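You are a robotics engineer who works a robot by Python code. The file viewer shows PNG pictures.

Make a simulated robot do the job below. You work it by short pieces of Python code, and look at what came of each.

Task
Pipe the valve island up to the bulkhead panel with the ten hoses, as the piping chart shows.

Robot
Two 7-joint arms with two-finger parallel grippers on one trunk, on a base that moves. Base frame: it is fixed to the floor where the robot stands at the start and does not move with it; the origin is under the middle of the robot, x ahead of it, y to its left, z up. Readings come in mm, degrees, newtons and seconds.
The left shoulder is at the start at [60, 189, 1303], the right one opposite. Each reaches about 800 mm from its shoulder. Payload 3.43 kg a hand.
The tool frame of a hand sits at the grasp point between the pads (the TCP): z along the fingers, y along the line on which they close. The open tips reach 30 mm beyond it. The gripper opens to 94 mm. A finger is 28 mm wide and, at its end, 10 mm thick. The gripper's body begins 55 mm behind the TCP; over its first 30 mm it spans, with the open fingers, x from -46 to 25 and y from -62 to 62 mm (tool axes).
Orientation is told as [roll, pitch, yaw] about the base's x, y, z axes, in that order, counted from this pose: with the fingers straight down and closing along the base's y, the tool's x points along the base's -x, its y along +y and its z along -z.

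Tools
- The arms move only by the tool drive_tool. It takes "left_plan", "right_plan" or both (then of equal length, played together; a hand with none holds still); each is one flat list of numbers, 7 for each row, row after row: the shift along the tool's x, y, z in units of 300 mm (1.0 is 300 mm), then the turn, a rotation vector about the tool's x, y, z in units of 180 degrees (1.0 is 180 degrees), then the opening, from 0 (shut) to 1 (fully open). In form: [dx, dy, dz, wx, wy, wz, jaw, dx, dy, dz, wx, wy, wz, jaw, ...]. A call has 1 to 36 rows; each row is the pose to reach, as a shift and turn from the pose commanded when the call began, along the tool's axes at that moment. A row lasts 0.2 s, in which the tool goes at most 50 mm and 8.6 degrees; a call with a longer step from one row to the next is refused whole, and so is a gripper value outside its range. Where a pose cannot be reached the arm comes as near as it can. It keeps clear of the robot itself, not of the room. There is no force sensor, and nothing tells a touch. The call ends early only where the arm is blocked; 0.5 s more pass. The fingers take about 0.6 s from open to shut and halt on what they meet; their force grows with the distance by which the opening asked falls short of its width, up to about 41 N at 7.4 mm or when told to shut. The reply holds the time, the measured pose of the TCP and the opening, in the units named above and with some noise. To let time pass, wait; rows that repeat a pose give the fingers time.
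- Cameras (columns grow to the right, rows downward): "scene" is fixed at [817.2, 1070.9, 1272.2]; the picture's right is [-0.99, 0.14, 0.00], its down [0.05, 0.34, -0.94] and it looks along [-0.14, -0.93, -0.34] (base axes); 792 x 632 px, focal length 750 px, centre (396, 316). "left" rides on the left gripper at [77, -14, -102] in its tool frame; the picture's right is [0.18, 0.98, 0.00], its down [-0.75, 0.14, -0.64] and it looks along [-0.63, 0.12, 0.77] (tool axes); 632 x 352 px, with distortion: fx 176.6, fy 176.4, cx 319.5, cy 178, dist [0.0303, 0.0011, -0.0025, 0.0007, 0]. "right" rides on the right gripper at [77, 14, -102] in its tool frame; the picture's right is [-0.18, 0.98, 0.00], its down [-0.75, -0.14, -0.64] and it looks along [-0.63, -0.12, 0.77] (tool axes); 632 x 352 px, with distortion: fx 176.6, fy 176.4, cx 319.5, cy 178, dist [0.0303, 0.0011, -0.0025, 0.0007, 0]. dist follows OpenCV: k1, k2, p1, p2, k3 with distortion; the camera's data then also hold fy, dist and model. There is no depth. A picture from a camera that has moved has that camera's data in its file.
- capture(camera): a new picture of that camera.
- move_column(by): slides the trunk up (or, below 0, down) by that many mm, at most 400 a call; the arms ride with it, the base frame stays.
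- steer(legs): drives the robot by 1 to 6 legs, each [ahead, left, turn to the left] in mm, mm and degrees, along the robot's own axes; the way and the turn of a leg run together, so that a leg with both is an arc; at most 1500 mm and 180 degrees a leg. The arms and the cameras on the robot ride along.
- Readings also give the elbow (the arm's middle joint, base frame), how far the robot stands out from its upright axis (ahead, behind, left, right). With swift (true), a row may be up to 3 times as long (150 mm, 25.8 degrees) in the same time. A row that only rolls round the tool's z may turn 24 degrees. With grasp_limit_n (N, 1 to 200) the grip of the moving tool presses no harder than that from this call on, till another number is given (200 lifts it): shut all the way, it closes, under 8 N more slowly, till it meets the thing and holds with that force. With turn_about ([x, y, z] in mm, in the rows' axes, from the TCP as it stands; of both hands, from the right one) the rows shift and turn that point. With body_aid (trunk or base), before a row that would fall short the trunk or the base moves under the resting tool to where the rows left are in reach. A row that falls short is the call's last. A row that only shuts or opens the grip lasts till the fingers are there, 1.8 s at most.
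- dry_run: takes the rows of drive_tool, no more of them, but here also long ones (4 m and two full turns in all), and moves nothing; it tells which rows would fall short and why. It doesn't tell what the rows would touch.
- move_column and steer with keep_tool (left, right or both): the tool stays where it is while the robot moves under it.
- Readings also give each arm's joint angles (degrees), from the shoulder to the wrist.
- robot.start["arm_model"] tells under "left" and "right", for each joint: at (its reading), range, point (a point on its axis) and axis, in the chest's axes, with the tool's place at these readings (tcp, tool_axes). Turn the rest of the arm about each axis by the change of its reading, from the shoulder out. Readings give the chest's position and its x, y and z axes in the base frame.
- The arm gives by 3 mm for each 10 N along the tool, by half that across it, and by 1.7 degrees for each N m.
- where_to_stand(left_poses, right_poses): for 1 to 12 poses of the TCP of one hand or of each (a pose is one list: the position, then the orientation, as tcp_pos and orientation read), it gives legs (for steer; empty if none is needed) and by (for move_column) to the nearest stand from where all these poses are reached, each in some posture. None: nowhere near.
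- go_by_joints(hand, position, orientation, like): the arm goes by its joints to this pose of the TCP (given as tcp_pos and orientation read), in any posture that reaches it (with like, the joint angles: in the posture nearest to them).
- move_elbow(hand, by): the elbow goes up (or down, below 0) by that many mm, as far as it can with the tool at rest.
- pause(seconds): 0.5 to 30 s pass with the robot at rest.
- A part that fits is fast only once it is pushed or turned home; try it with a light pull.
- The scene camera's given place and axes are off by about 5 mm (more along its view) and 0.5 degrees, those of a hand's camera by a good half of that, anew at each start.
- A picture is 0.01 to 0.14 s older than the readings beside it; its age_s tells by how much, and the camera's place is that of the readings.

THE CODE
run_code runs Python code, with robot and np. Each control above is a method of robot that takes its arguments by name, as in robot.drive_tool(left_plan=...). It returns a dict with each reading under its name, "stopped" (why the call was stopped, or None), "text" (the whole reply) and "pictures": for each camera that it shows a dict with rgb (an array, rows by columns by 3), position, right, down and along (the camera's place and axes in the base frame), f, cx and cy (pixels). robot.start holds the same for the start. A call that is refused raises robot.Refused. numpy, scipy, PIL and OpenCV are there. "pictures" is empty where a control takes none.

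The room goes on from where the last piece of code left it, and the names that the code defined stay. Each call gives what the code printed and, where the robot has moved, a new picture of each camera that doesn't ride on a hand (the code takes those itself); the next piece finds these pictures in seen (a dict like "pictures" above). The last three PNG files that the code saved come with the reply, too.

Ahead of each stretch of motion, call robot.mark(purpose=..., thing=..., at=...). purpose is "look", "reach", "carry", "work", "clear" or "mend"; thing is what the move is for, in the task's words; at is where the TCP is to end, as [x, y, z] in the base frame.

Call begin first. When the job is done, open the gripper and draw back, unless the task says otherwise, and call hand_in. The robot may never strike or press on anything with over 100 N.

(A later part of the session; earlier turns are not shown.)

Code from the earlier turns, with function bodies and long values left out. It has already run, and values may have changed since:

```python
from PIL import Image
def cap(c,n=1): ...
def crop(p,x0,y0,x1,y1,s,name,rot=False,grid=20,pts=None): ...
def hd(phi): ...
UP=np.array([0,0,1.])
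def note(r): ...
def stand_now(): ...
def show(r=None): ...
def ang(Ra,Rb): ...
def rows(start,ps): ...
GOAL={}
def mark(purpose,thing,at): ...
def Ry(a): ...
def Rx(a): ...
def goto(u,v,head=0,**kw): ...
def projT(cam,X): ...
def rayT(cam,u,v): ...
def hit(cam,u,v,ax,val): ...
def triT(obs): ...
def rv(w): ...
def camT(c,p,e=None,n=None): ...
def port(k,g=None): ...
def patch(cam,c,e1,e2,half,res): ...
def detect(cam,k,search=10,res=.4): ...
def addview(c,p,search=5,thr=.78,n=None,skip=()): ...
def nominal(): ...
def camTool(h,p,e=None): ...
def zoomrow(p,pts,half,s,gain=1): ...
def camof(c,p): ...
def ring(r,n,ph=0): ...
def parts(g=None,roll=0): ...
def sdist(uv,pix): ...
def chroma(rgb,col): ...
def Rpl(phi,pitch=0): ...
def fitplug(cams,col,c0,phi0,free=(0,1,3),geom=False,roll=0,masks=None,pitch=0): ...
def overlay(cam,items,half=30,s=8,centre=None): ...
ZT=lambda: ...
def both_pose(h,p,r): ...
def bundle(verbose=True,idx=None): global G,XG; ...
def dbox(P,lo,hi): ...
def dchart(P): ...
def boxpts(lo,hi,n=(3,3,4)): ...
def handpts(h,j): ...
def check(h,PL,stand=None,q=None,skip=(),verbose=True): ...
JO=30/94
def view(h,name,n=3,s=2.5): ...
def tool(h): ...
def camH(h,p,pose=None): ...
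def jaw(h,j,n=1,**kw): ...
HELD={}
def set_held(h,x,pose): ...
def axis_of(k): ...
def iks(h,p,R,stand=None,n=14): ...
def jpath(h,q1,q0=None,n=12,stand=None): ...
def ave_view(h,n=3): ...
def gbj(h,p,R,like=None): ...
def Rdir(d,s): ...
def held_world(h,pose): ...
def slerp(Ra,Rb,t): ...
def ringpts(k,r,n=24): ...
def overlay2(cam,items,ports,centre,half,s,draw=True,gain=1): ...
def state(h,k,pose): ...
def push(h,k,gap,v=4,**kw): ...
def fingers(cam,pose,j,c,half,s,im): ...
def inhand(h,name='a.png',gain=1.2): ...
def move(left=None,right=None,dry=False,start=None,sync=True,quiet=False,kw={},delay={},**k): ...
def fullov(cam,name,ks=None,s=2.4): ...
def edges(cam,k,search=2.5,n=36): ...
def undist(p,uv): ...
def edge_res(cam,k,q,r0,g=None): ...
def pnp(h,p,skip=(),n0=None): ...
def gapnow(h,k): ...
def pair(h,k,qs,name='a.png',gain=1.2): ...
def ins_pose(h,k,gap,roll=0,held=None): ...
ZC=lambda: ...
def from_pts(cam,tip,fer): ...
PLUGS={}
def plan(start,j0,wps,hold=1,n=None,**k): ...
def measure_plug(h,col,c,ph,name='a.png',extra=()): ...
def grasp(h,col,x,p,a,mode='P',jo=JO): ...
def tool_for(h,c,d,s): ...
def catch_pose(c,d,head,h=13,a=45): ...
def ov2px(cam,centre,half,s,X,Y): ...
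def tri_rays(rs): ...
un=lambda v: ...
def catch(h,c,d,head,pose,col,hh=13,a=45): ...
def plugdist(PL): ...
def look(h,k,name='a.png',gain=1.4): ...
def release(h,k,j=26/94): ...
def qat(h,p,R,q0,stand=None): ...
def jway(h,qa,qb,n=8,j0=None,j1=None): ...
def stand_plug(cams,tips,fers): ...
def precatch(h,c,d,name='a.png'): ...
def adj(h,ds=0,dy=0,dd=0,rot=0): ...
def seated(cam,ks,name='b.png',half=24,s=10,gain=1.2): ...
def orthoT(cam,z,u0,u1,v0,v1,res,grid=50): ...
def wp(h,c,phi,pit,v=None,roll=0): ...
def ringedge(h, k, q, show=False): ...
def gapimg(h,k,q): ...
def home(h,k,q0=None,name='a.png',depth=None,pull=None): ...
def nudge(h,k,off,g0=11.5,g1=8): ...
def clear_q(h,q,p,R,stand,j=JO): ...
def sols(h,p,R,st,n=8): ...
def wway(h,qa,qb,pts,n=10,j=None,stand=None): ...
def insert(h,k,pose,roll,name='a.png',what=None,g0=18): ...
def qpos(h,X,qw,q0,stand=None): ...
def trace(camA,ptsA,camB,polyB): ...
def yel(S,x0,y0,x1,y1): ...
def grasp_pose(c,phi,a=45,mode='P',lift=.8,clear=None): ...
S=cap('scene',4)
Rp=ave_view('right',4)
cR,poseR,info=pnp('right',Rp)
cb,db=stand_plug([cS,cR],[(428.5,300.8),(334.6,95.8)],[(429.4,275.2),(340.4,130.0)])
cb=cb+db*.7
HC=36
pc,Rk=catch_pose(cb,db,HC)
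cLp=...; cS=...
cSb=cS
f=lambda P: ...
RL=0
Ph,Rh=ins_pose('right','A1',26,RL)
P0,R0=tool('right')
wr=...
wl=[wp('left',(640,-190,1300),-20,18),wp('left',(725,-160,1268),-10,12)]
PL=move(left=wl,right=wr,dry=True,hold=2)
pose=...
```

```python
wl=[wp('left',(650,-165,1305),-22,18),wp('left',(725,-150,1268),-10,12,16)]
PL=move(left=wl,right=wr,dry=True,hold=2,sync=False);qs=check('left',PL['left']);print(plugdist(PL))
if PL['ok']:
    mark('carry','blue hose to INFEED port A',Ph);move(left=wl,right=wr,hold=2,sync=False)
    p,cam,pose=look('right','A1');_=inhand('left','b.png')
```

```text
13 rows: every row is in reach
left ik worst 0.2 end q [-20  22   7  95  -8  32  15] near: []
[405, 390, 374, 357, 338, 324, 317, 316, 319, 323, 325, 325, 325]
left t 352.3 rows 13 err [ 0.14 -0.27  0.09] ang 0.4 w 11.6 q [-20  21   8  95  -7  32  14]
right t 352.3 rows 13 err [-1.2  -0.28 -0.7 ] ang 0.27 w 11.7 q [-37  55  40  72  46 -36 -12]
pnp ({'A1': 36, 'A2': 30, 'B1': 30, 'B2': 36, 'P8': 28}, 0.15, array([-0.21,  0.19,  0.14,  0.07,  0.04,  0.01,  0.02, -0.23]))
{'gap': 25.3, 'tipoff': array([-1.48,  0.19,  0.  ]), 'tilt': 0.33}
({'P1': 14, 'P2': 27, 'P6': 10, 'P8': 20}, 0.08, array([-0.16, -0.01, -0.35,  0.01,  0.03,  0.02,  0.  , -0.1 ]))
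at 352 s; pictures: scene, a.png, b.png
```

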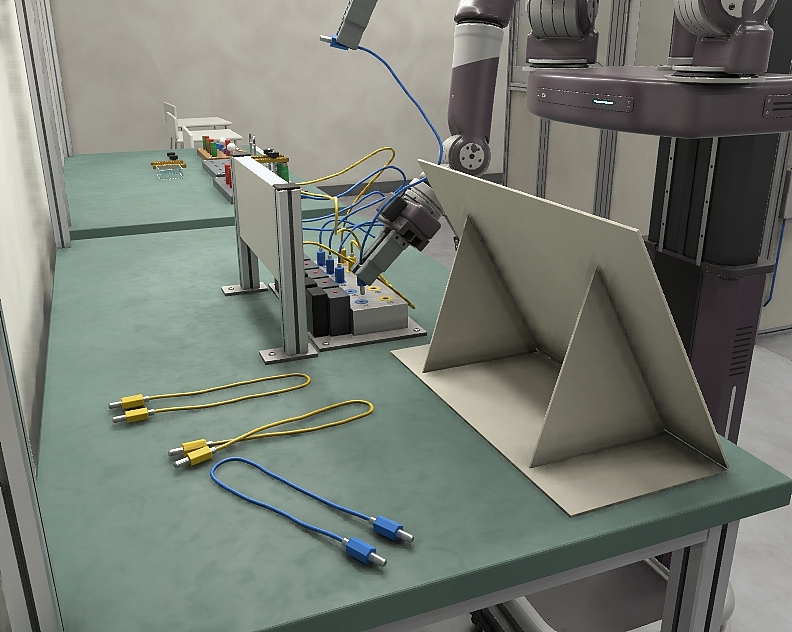

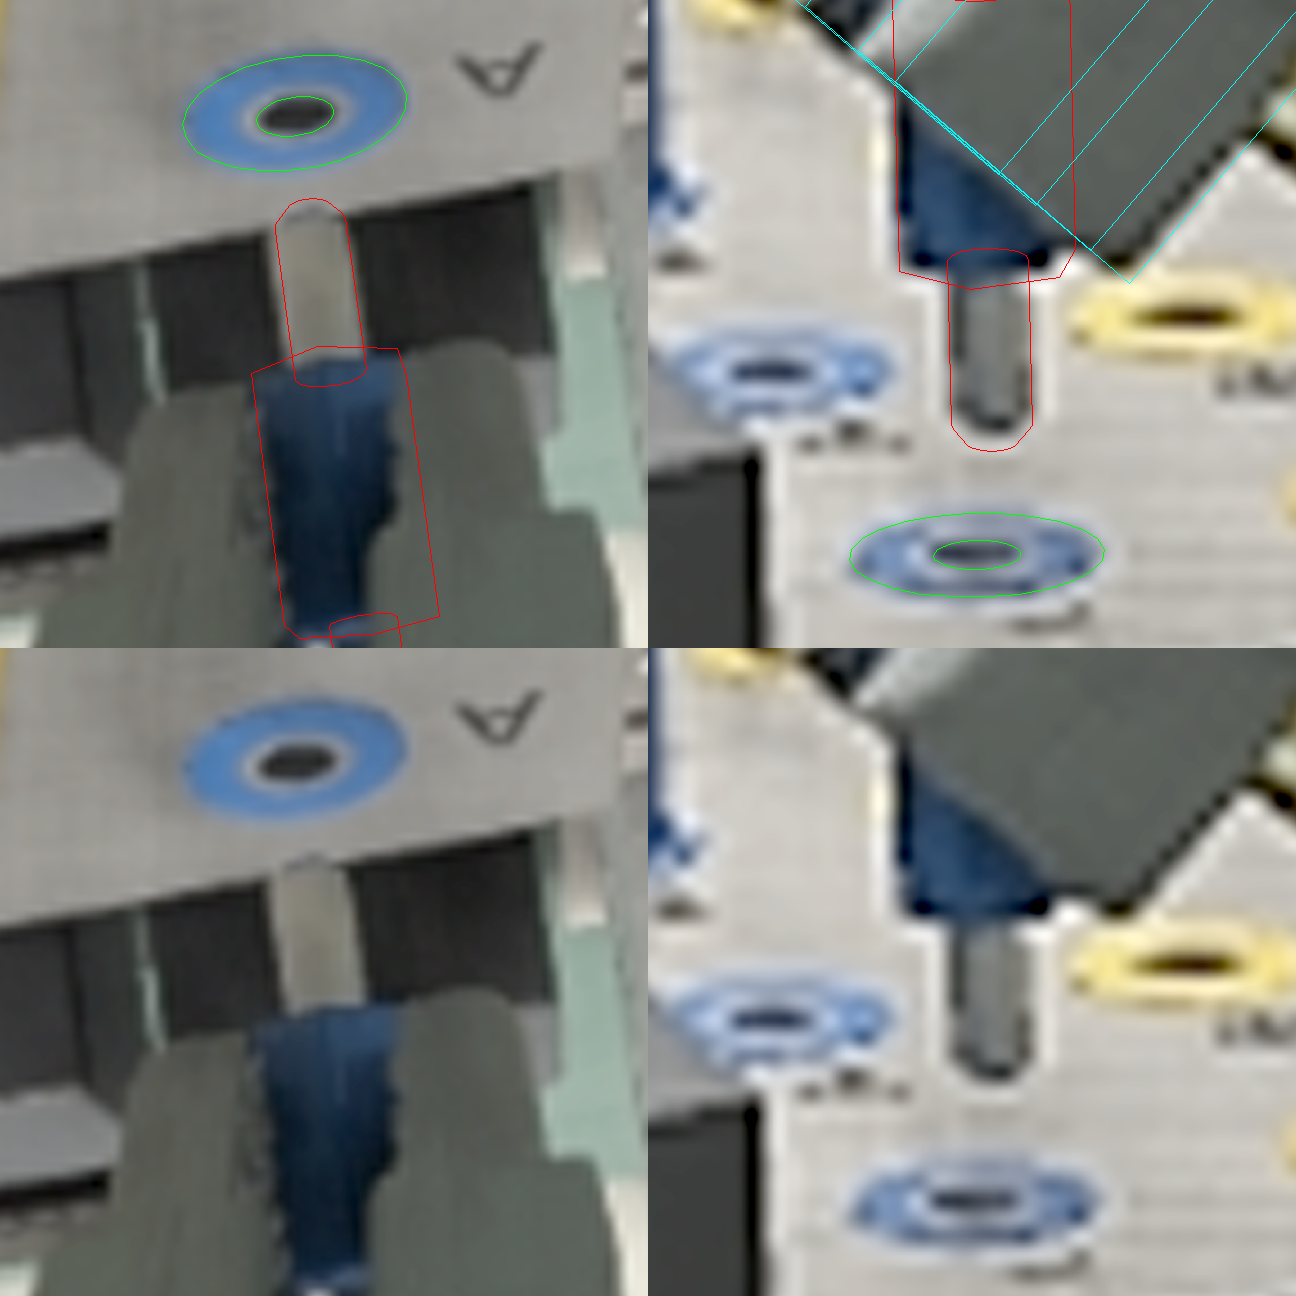

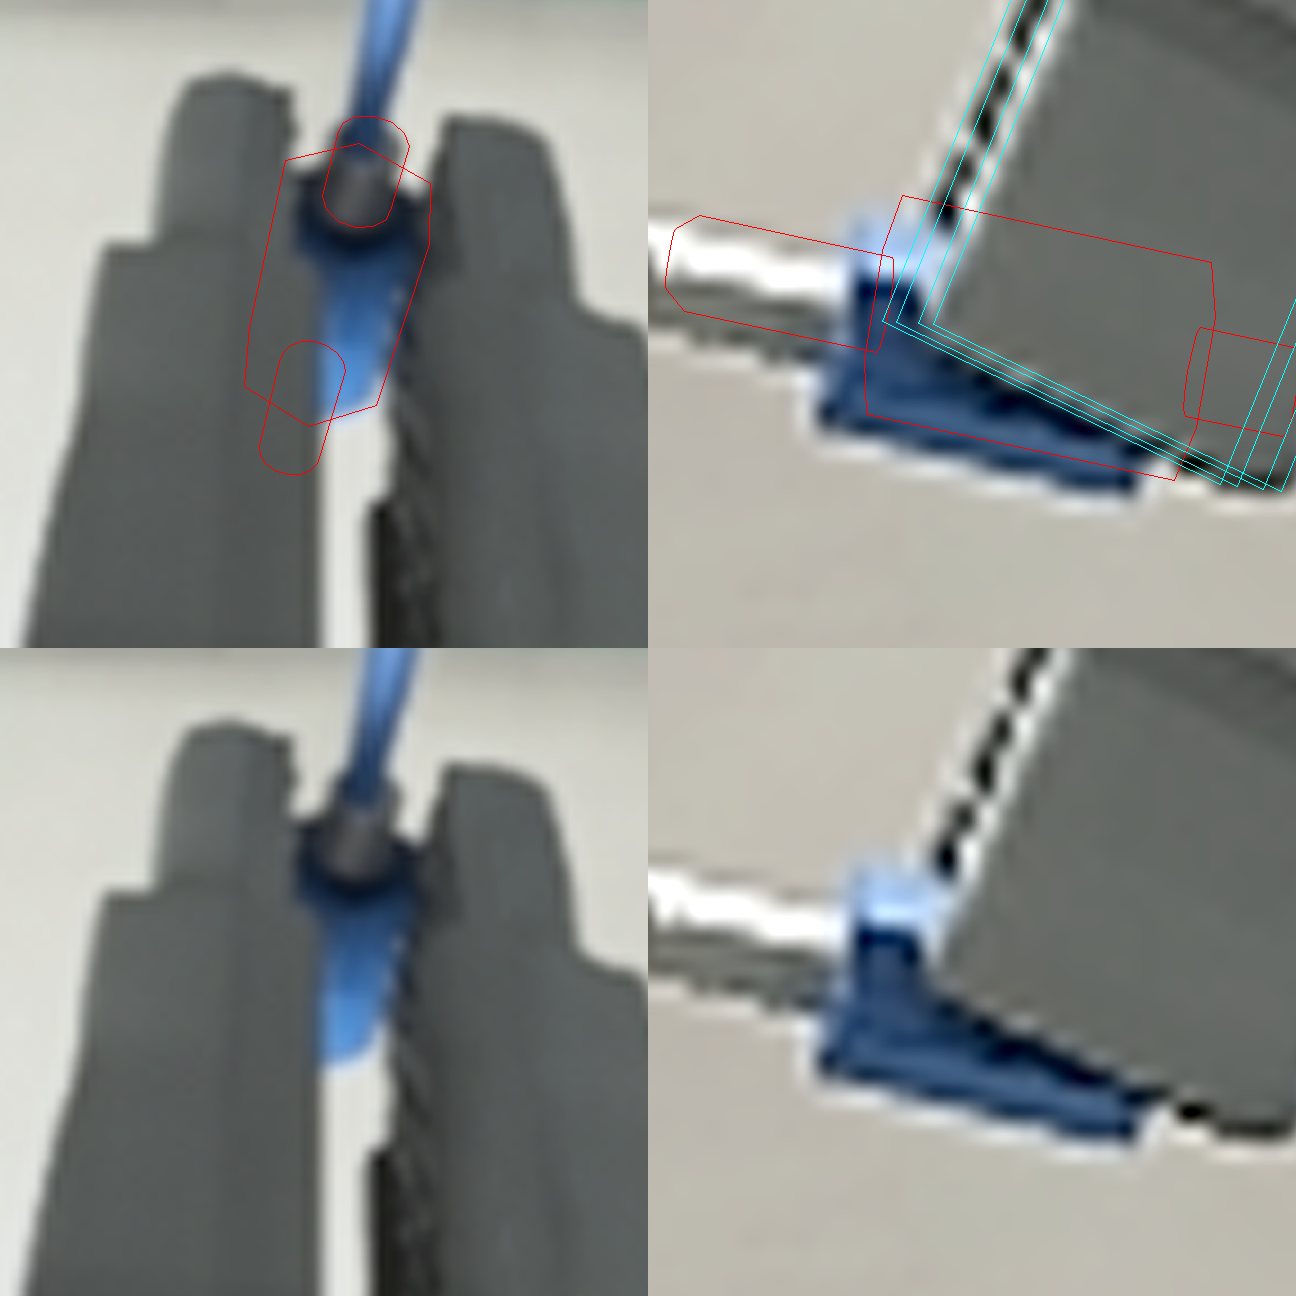

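```python
adj('right',ds=.15,dd=-1.1,dy=-.3);adj('left',ds=-1.75,dd=3.5)
pl=ave_view('left',4);caml,posel,info=pnp('left',pl);it=[held_world('left',posel)];ctr=it[0][0]+it[0][1][:,0]*7;S=cap('scene',8);cS=camT('scene',S)
Image.fromarray(np.vstack([fingers(cS,posel,11.6/94,ctr,22,30,overlay2(cS,it,[],ctr,22,30,True,1.))[350:1000],overlay2(cS,it,[],ctr,22,30,False,1.)[350:1000]])).save('a.png');print(HELD['left'])
```

```text
{'c': array([-7.54,  0.  , 28.77]), 'd': array([-0.97,  0.  ,  0.22]), 'col': 'blue'}
at 352 s; pictures: a.png
```

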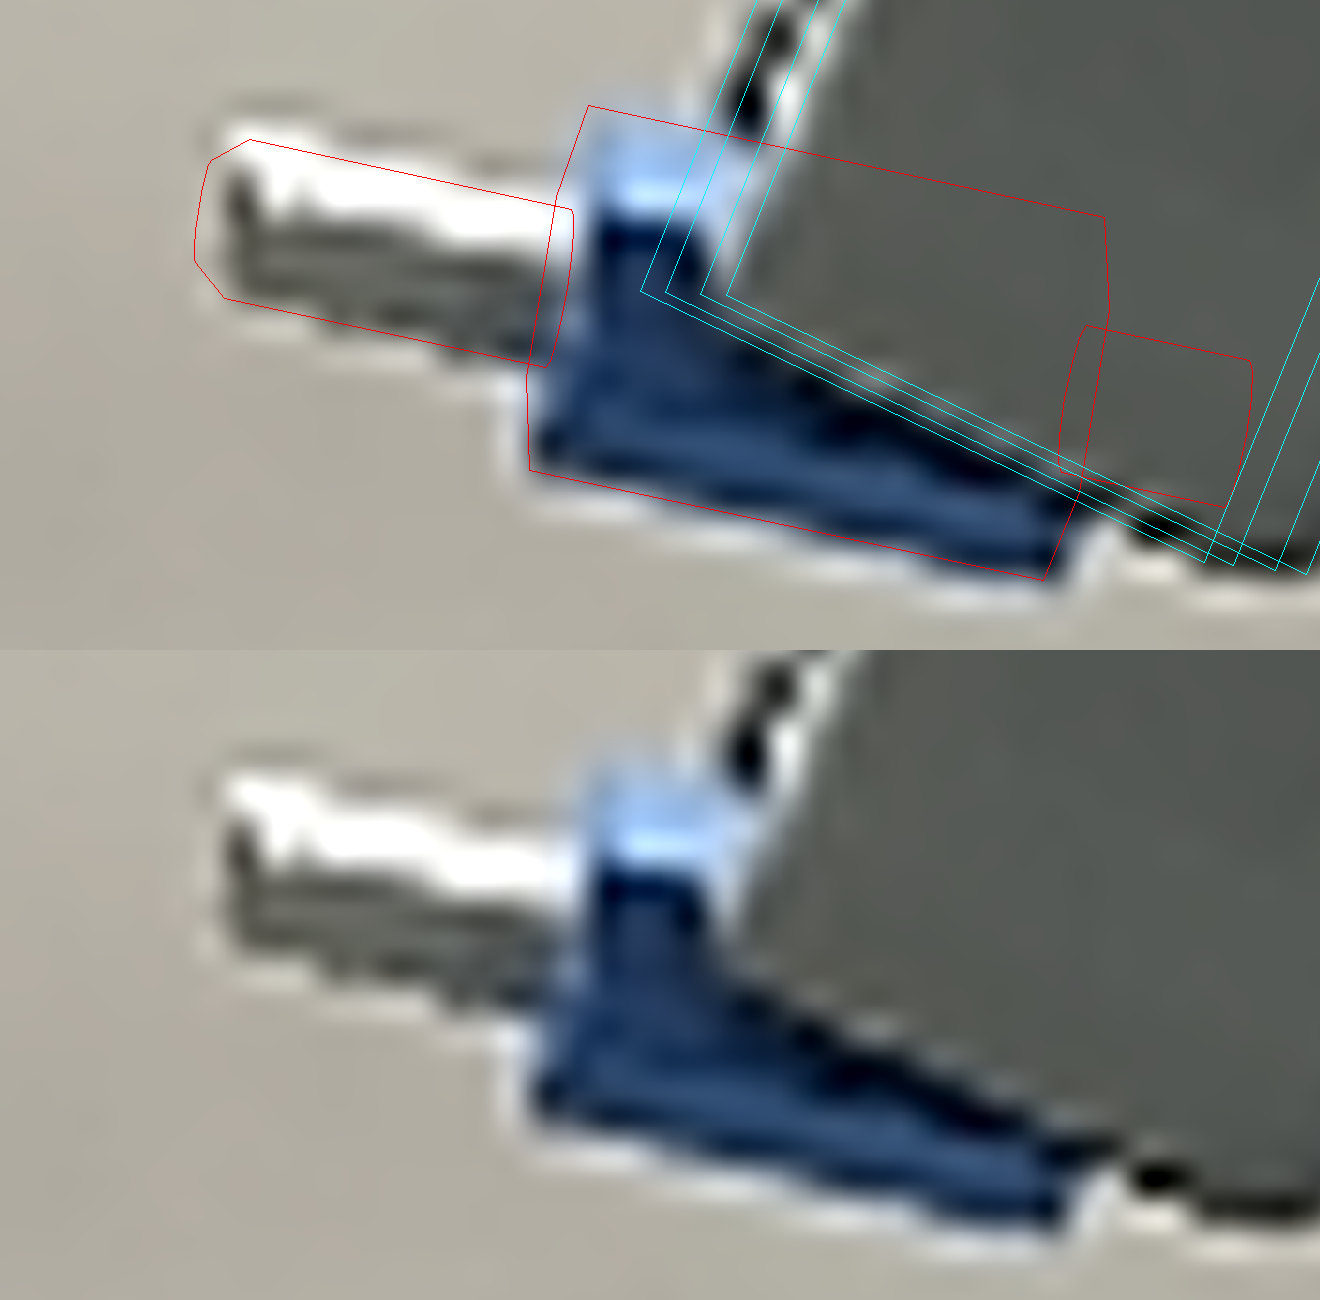

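```python
adj('left',ds=.3)
ok=insert('right','A1',pose,RL,what='blue hose plug into INFEED port A');print(ok)
```

```text
cmd gap 18.0 {'gap': 18.44, 'tipoff': array([ 0.53, -0.95,  0.  ]), 'tilt': 0.41} rings 4 0.16 reading 19.22
   cmd gap 8.5 {'gap': 10.84, 'tipoff': array([0.37, 0.19, 0.  ]), 'tilt': 0.62} rings 4 0.17 reading 11.09
   cmd gap -7.25 {'gap': 0.38, 'tipoff': array([0.4 , 0.13, 0.  ]), 'tilt': 1.23} rings 4 0.19 reading 0.15
   cmd gap 2.13 {'gap': 0.7, 'tipoff': array([-0.02,  0.15,  0.  ]), 'tilt': 0.46} rings 3 0.19 reading 1.52
pulled: moved 0.32 t 357.1 ring edge [0.5, 0.86]
True
at 357 s; pictures: scene, a.png
```

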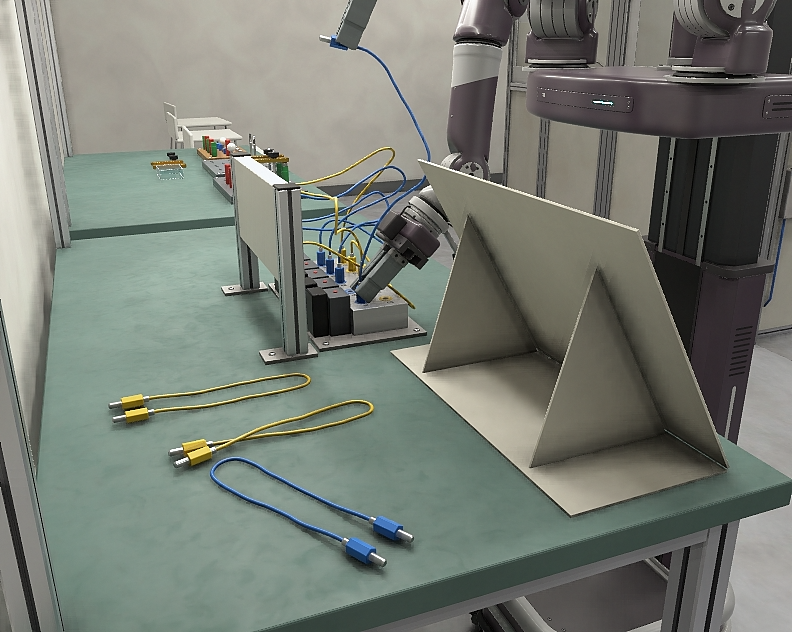

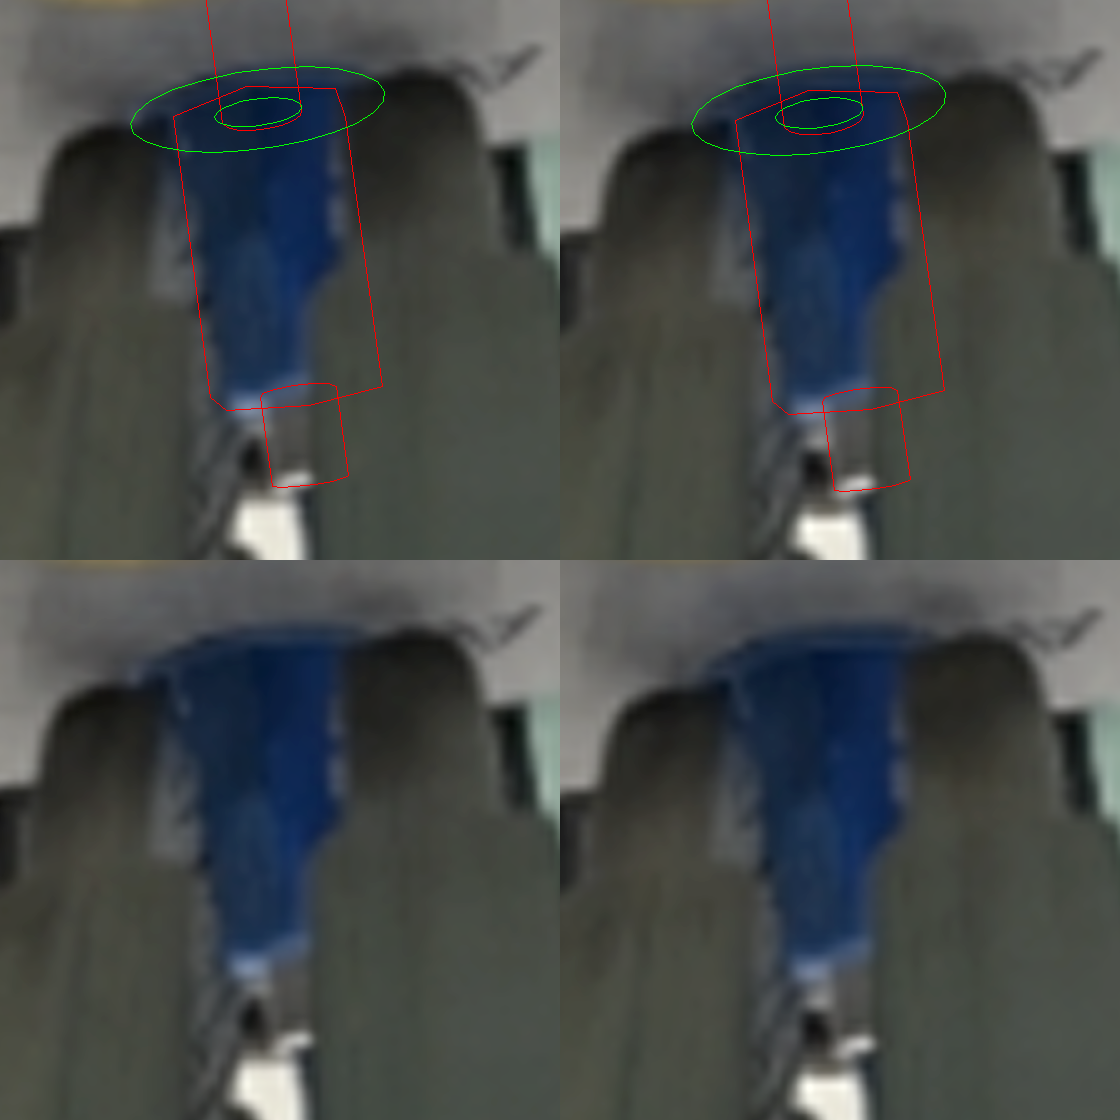

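```python
P,R=GOAL['right'];mark('clear','blue hose plug in INFEED port A',P-60*R[:,2]);release('right','A1')
p=ave_view('right',5);cam,pose,info=pnp('right',p);print(info);seated(cam,['A1','A3','B3'],'a.png',half=26,s=10,gain=1.6)
S=cap('scene',8);cS=camT('scene',S);seated(cS,['A1','A3','B3'],'b.png',half=13,s=20)
```

```text
right released 25.9 None
({'A2': 16, 'B1': 36, 'B2': 26}, 0.27, array([-1.41, -0.27, -0.63, -0.06,  0.04, -0.02,  0.04,  0.  ]))
at 358 s; pictures: scene, a.png, b.png
```

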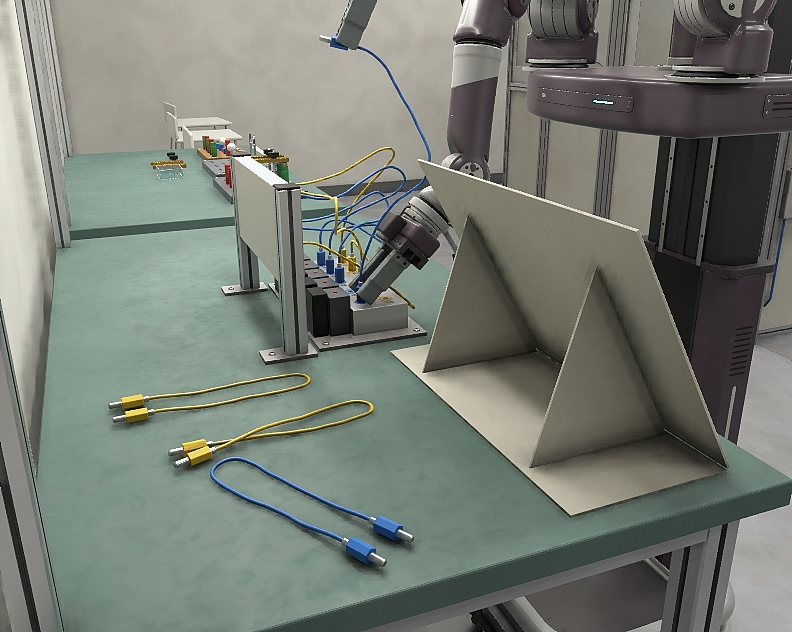

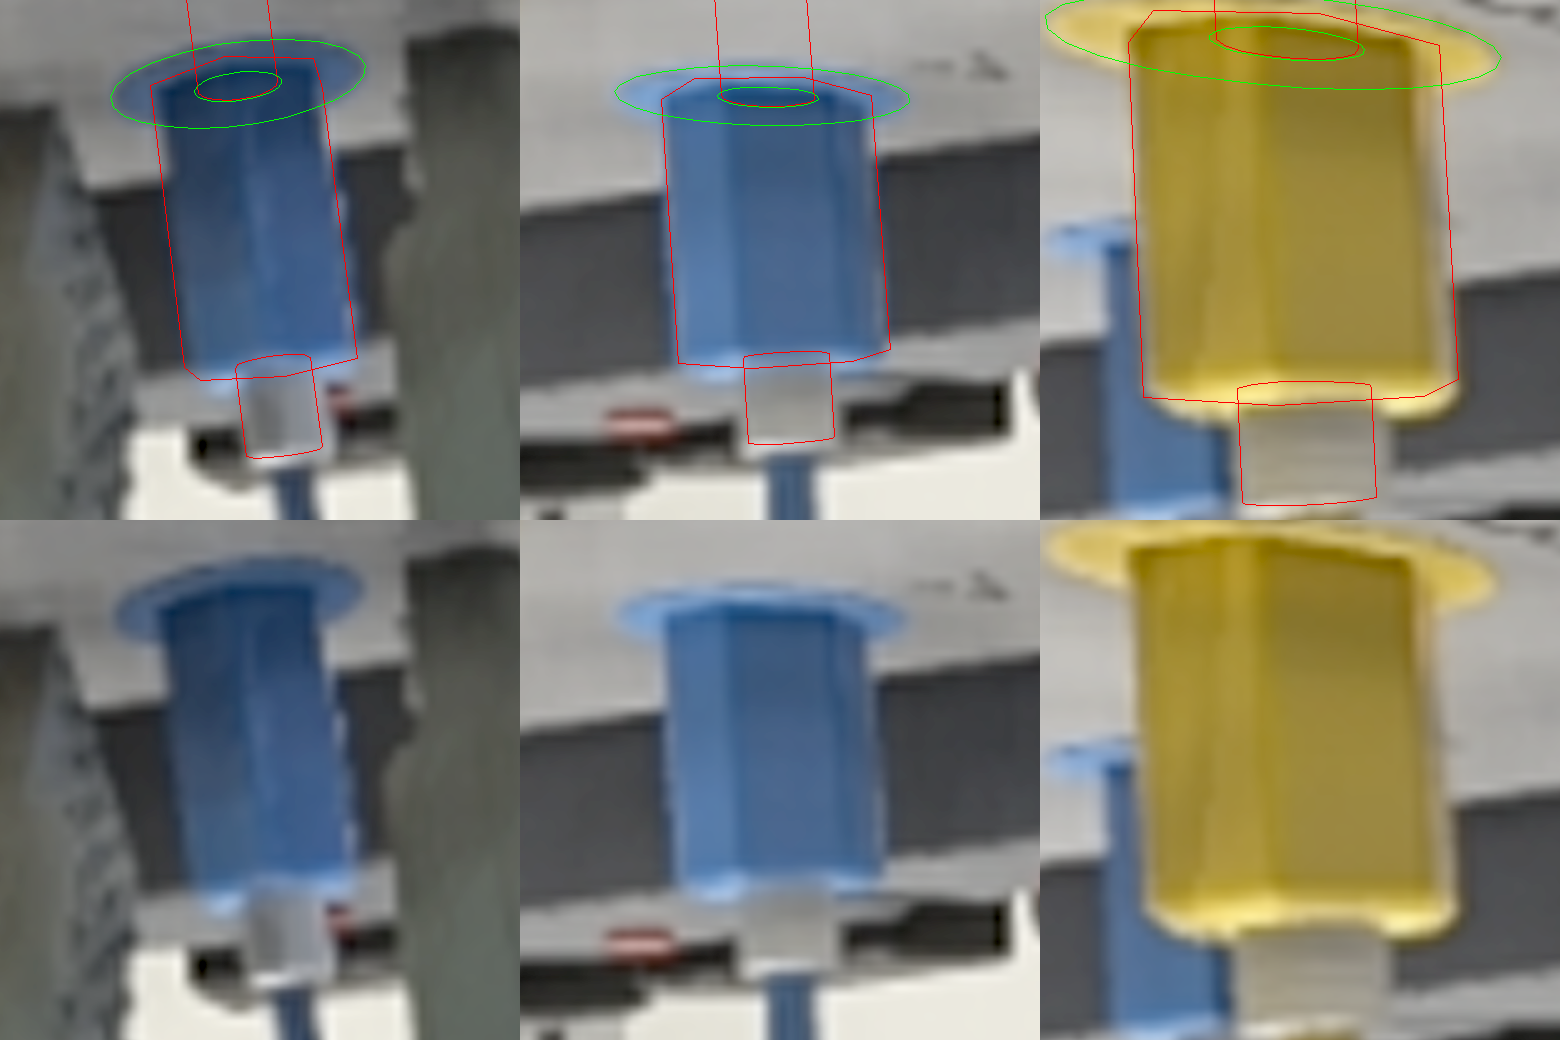

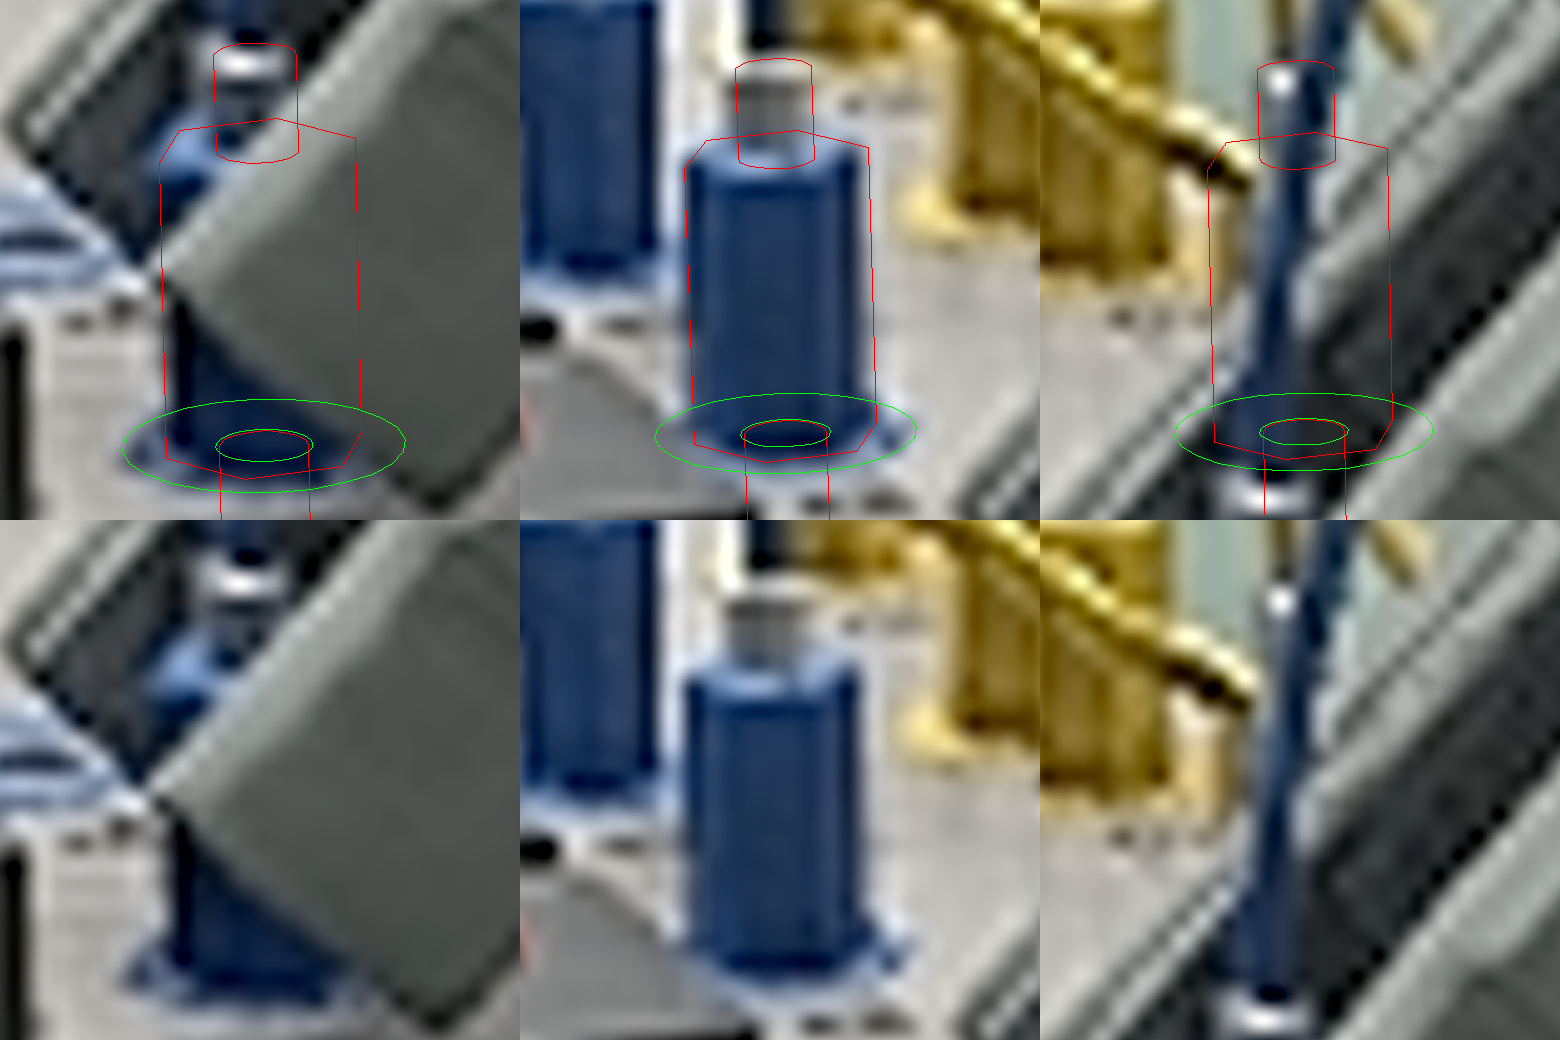

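```python
P,R=GOAL['right'];s0=stand_now()
Rc_=catch_pose(np.array([560,-135,886.]),-UP,40)[1]
pk=np.array([612,-475,1250.]);qk,Rk_=qpos('right',pk,[0,-18,0],[10,10,25,115])
wr=[(P-40*R[:,2],R,None,30),((580,-152,975),slerp(R,Rc_,.3),JO),((514,-240,985),Rc_,45/94),((512,-330,1020),Rc_,45/94),((525,-410,1140),slerp(Rc_,Rk_,.25),45/94),(pk,Rk_,45/94)]
RR=0;Ph,Rh=ins_pose('left','P2',28,RR)
wl=[(Ph+[-10,6,80],Rh,0),(Ph+[-3,0,15],Rh,0,30),(Ph,Rh,0,12)]
kw_=dict(hold=2,delay={'left':9},sync=False)
PL=move(left=wl,right=wr,dry=True,**kw_);check('left',PL['left']);check('right',PL['right'])
if PL['ok']:
    mark('carry','blue hose to panel port 2',Ph);move(left=wl,right=wr,**kw_)
    p=ave_view('left');cam,pose,info=pnp('left',p);print(info,state('left','P2',pose))
    it=[held_world('left',pose)]
    Image.fromarray(np.hstack([overlay2(cam,it,['P2'],it[0][0]+[20,0,0],44,8,d,1.2) for d in (True,False)])).save('a.png');fullov(cam,'b.png')
```

```text
22 rows: every row is in reach
left ik worst 0.2 end q [-24  59   8  67  -9  34  31] near: []
right ik worst 0.2 end q [ 16 -10  35 125   0 -15   0] near: [(('fing', 'block'), 5, 0), (('fing', 'sol'), 10, 0)]
left t 363.3 rows 22 err [1.9  1.49 0.65] ang 0.28 w 11.6 q [-23  58   9  67 -10  34  31]
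right t 363.3 rows 22 err [-0.66 -1.05 -1.62] ang 0.34 w 45.1 q [ 16  -9  34 127  -1 -16   1]
({'A2': 20, 'P1': 15, 'P6': 34, 'P8': 36}, 0.1, array([ 0.04, -0.22, -1.17, -0.02,  0.03, -0.03, -0.31, -0.23])) {'gap': 26.02, 'tipoff': array([-0.01,  1.28, -0.49]), 'tilt': 0.11}
at 363 s; pictures: scene, a.png, b.png
```

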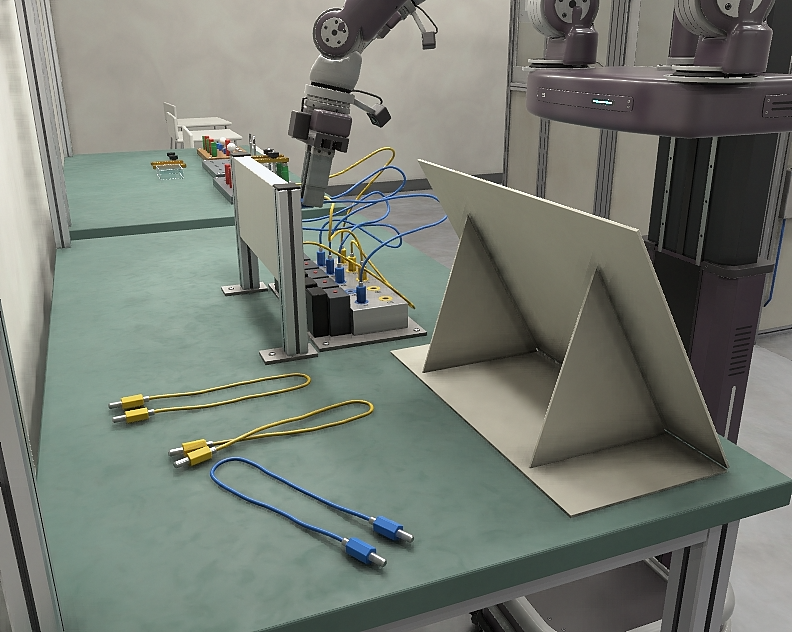

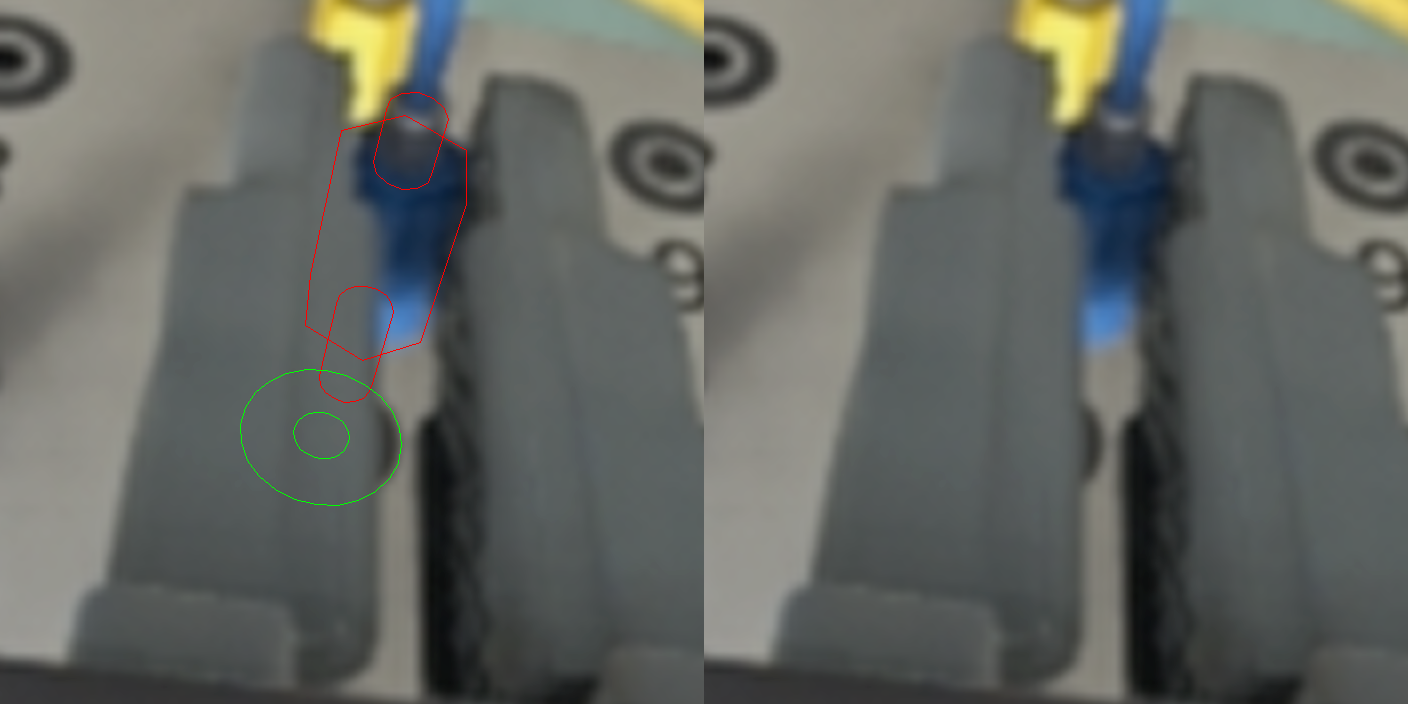

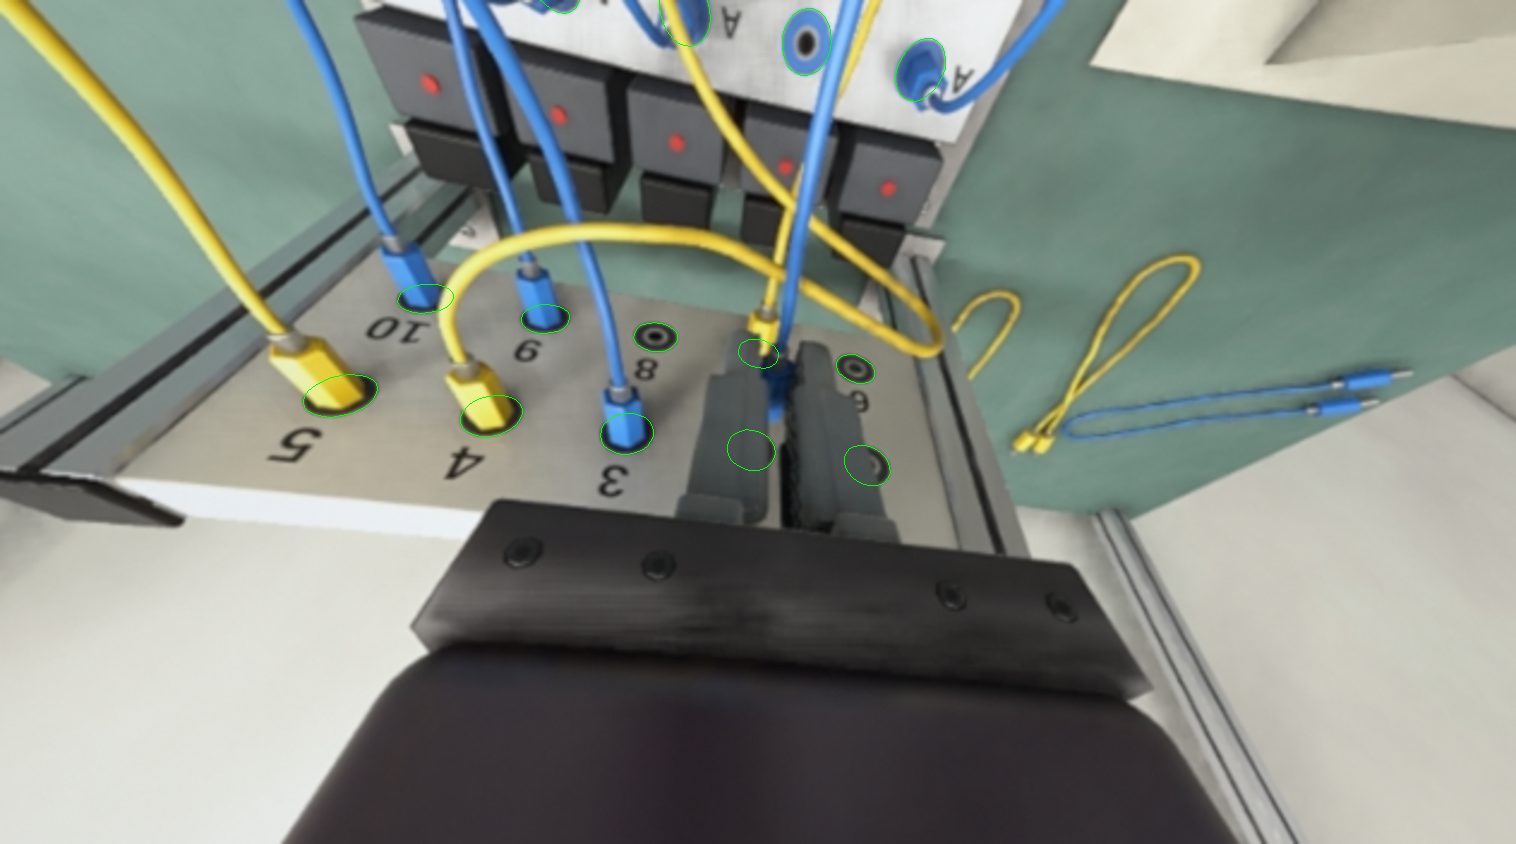

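```python
def insert(h,k,pose,roll,name='a.png',what=None,g0=18.5):
    mark('work',what or f'hose plug into port {k}',ins_pose(h,k,0,roll)[0]);ax=axis_of(k);b=np.array([0,0,.55]) if k[0]=='P' else np.array([.1,.15,0])
    Pa,Ra=ins_pose(h,k,g0,roll)
    r=move(**{h:[(Pa+b-2*ax,Ra,0,5),(Pa+b,Ra,0,3)]},start={h:pose},smooth=.8,hold=1,quiet=True)
    q=gapnow(h,k);s=state(h,k,q[2]);P,R=GOAL[h];off=s['tipoff']-b;off=off*(.8 if np.linalg.norm(off)>.25 else 0)
    Pn=P-off;r=move(**{h:[(Pn+ax*.8,R,0,1.5),(Pn+ax*(g0-9),R,0,4)]},start={h:(P,R)},smooth=.6,hold=1,quiet=True)
    q0=gapnow(h,k);s=state(h,k,q0[2])
    if s['gap']>12.3 or r['stopped']: print('NOT ENTERED');pair(h,k,(q0,),name);return False
    return home(h,k,q0,name)
ok=insert('left','P2',pose,RR,what='blue hose plug into panel port 2');print(ok)
```

```text
cmd gap 18.5 {'gap': 19.09, 'tipoff': array([-0.  ,  0.09,  0.72]), 'tilt': 0.11} rings 4 0.12 reading 19.28
   cmd gap 9.0 {'gap': 10.65, 'tipoff': array([-0.  ,  0.42,  0.15]), 'tilt': 0.23} rings 3 0.11 reading 9.9
   cmd gap -5.16 {'gap': 0.14, 'tipoff': array([-0.  ,  0.3 ,  0.07]), 'tilt': 0.63} rings 3 0.11 reading -1.31
   cmd gap 1.39 {'gap': -0.07, 'tipoff': array([-0.  ,  0.48,  0.23]), 'tilt': 0.11} rings 3 0.09 reading -0.66
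pulled: moved -0.21 t 368.2 ring edge 
True
at 368 s; pictures: scene, a.png
```

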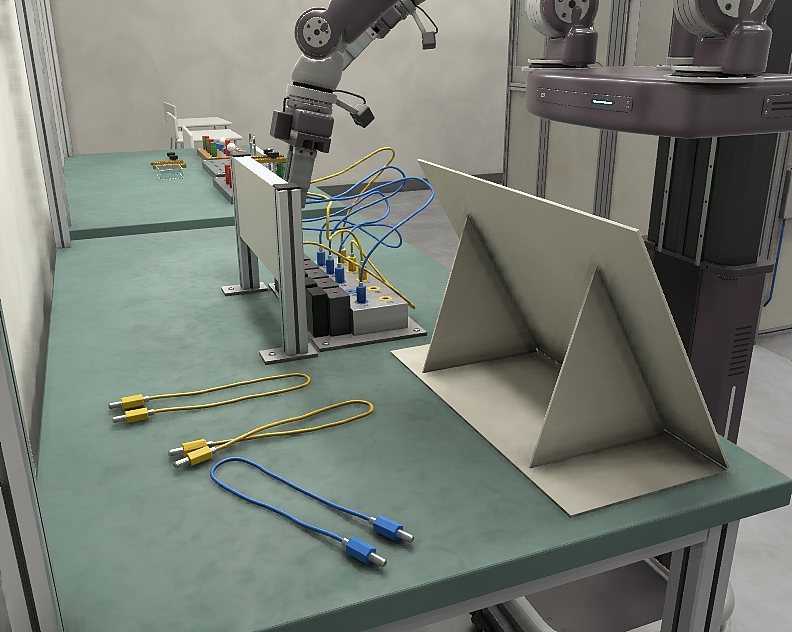

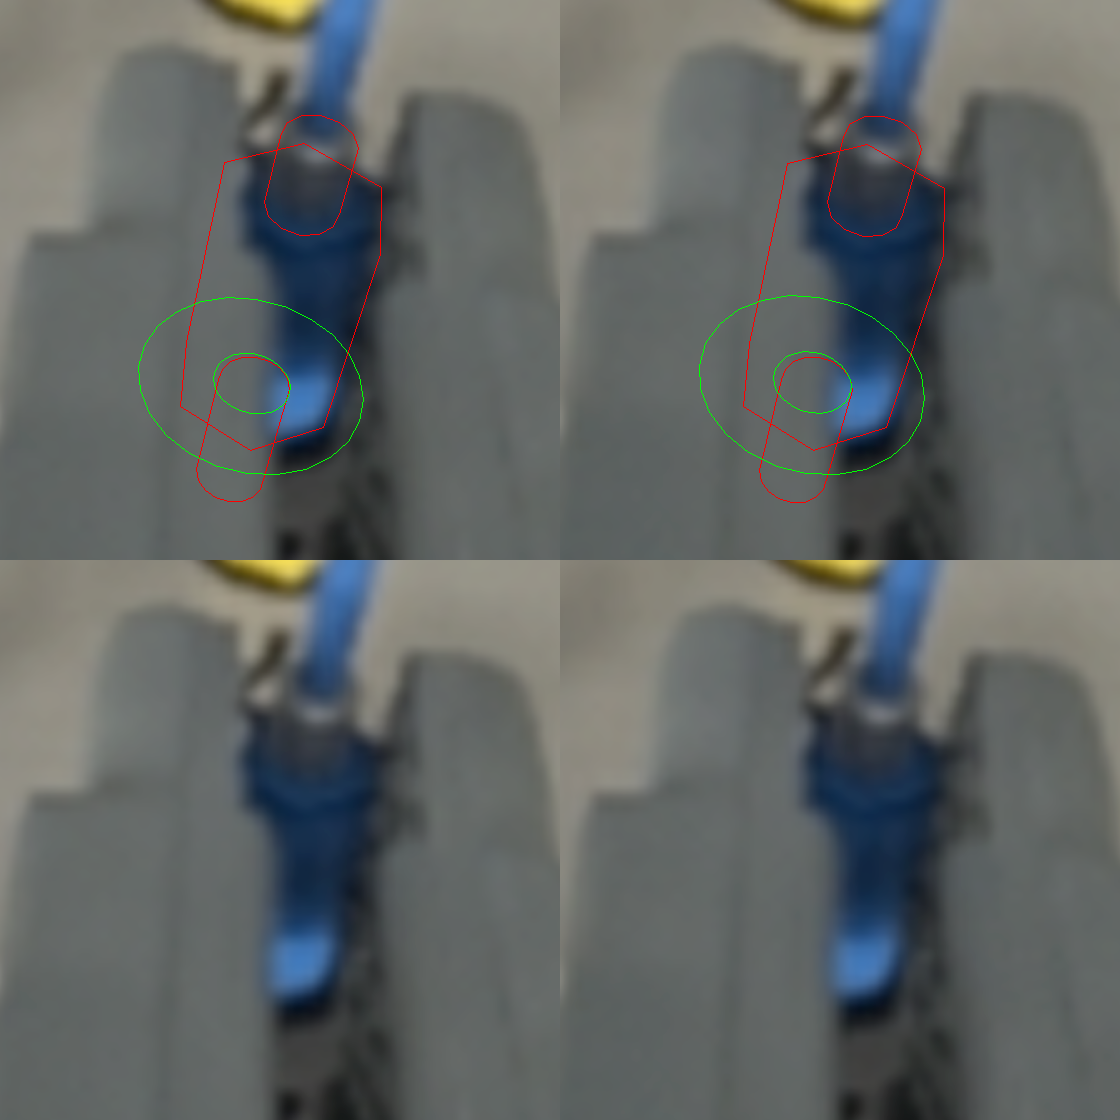

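```python
P,R=GOAL['left'];mark('clear','blue hose plug in panel port 2',P-60*R[:,2]);release('left','P2')
p=ave_view('left');cam,pose,info=pnp('left',p);seated(cam,['P2','P3','P4'],'a.png',half=30,s=8)
S=cap('scene',6);cS=camT('scene',S);crop(S,160,385,420,580,6,'b.png')
for k in ('L2a','L2b'):
    x,e=fitplug([cS],'blue',*PLUGS[k]);PLUGS[k]=(x[:3],x[3]);print(k,x[:4],e)
    for a in (45,50,55):
        pg,Rg=grasp_pose(*PLUGS[k],a,'P')
        for st in ((385,0,0,1320),(385,50,0,1320)): print('  ',a,st,sols('left',pg,Rg,st,8))
```

```text
left released 25.7 None
L2a [880.73 353.04 867.55 116.75] 0.09254965595788596
   45 (385, 0, 0, 1320) [([2, 103, 7, 24, 138, -74, 137], (40, 'arm/chart'))]
   45 (385, 50, 0, 1320) [([-4, 104, 7, 22, 141, -77, 140], (39, 'arm/chart'))]
   50 (385, 0, 0, 1320) [([3, 95, 11, 33, 140, -66, 138], (48, 'body/table'))]
   50 (385, 50, 0, 1320) [([-2, 95, 13, 31, 143, -69, 141], (48, 'body/table'))]
   55 (385, 0, 0, 1320) [([5, 90, 12, 40, 142, -59, 138], (55, 'body/table'))]
   55 (385, 50, 0, 1320) [([-1, 89, 15, 39, 144, -61, 142], (55, 'body/table'))]
L2b [848.71 333.12 867.55 118.56] 0.10676789559616225
   45 (385, 0, 0, 1320) [([0, 90, 22, 32, 138, -69, 146], (41, 'body/table'))]
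   45 (385, 50, 0, 1320) [([-6, 90, 22, 30, 142, -72, 148], (41, 'body/table'))]
   50 (385, 0, 0, 1320) [([1, 84, 23, 39, 139, -62, 146], (48, 'body/table'))]
   50 (385, 50, 0, 1320) [([-5, 84, 25, 37, 143, -64, 148], (48, 'body/table'))]
   55 (385, 0, 0, 1320) [([3, 88, 5, 60, -41, 52, -32], (55, 'body/table')), ([3, 81, 24, 45, 141, -55, 145], (55, 'body/table'))]
   55 (385, 50, 0, 1320) [([-3, 80, 26, 43, 144, -57, 148], (55, 'body/table'))]
at 369 s; pictures: scene, a.png, b.png
```

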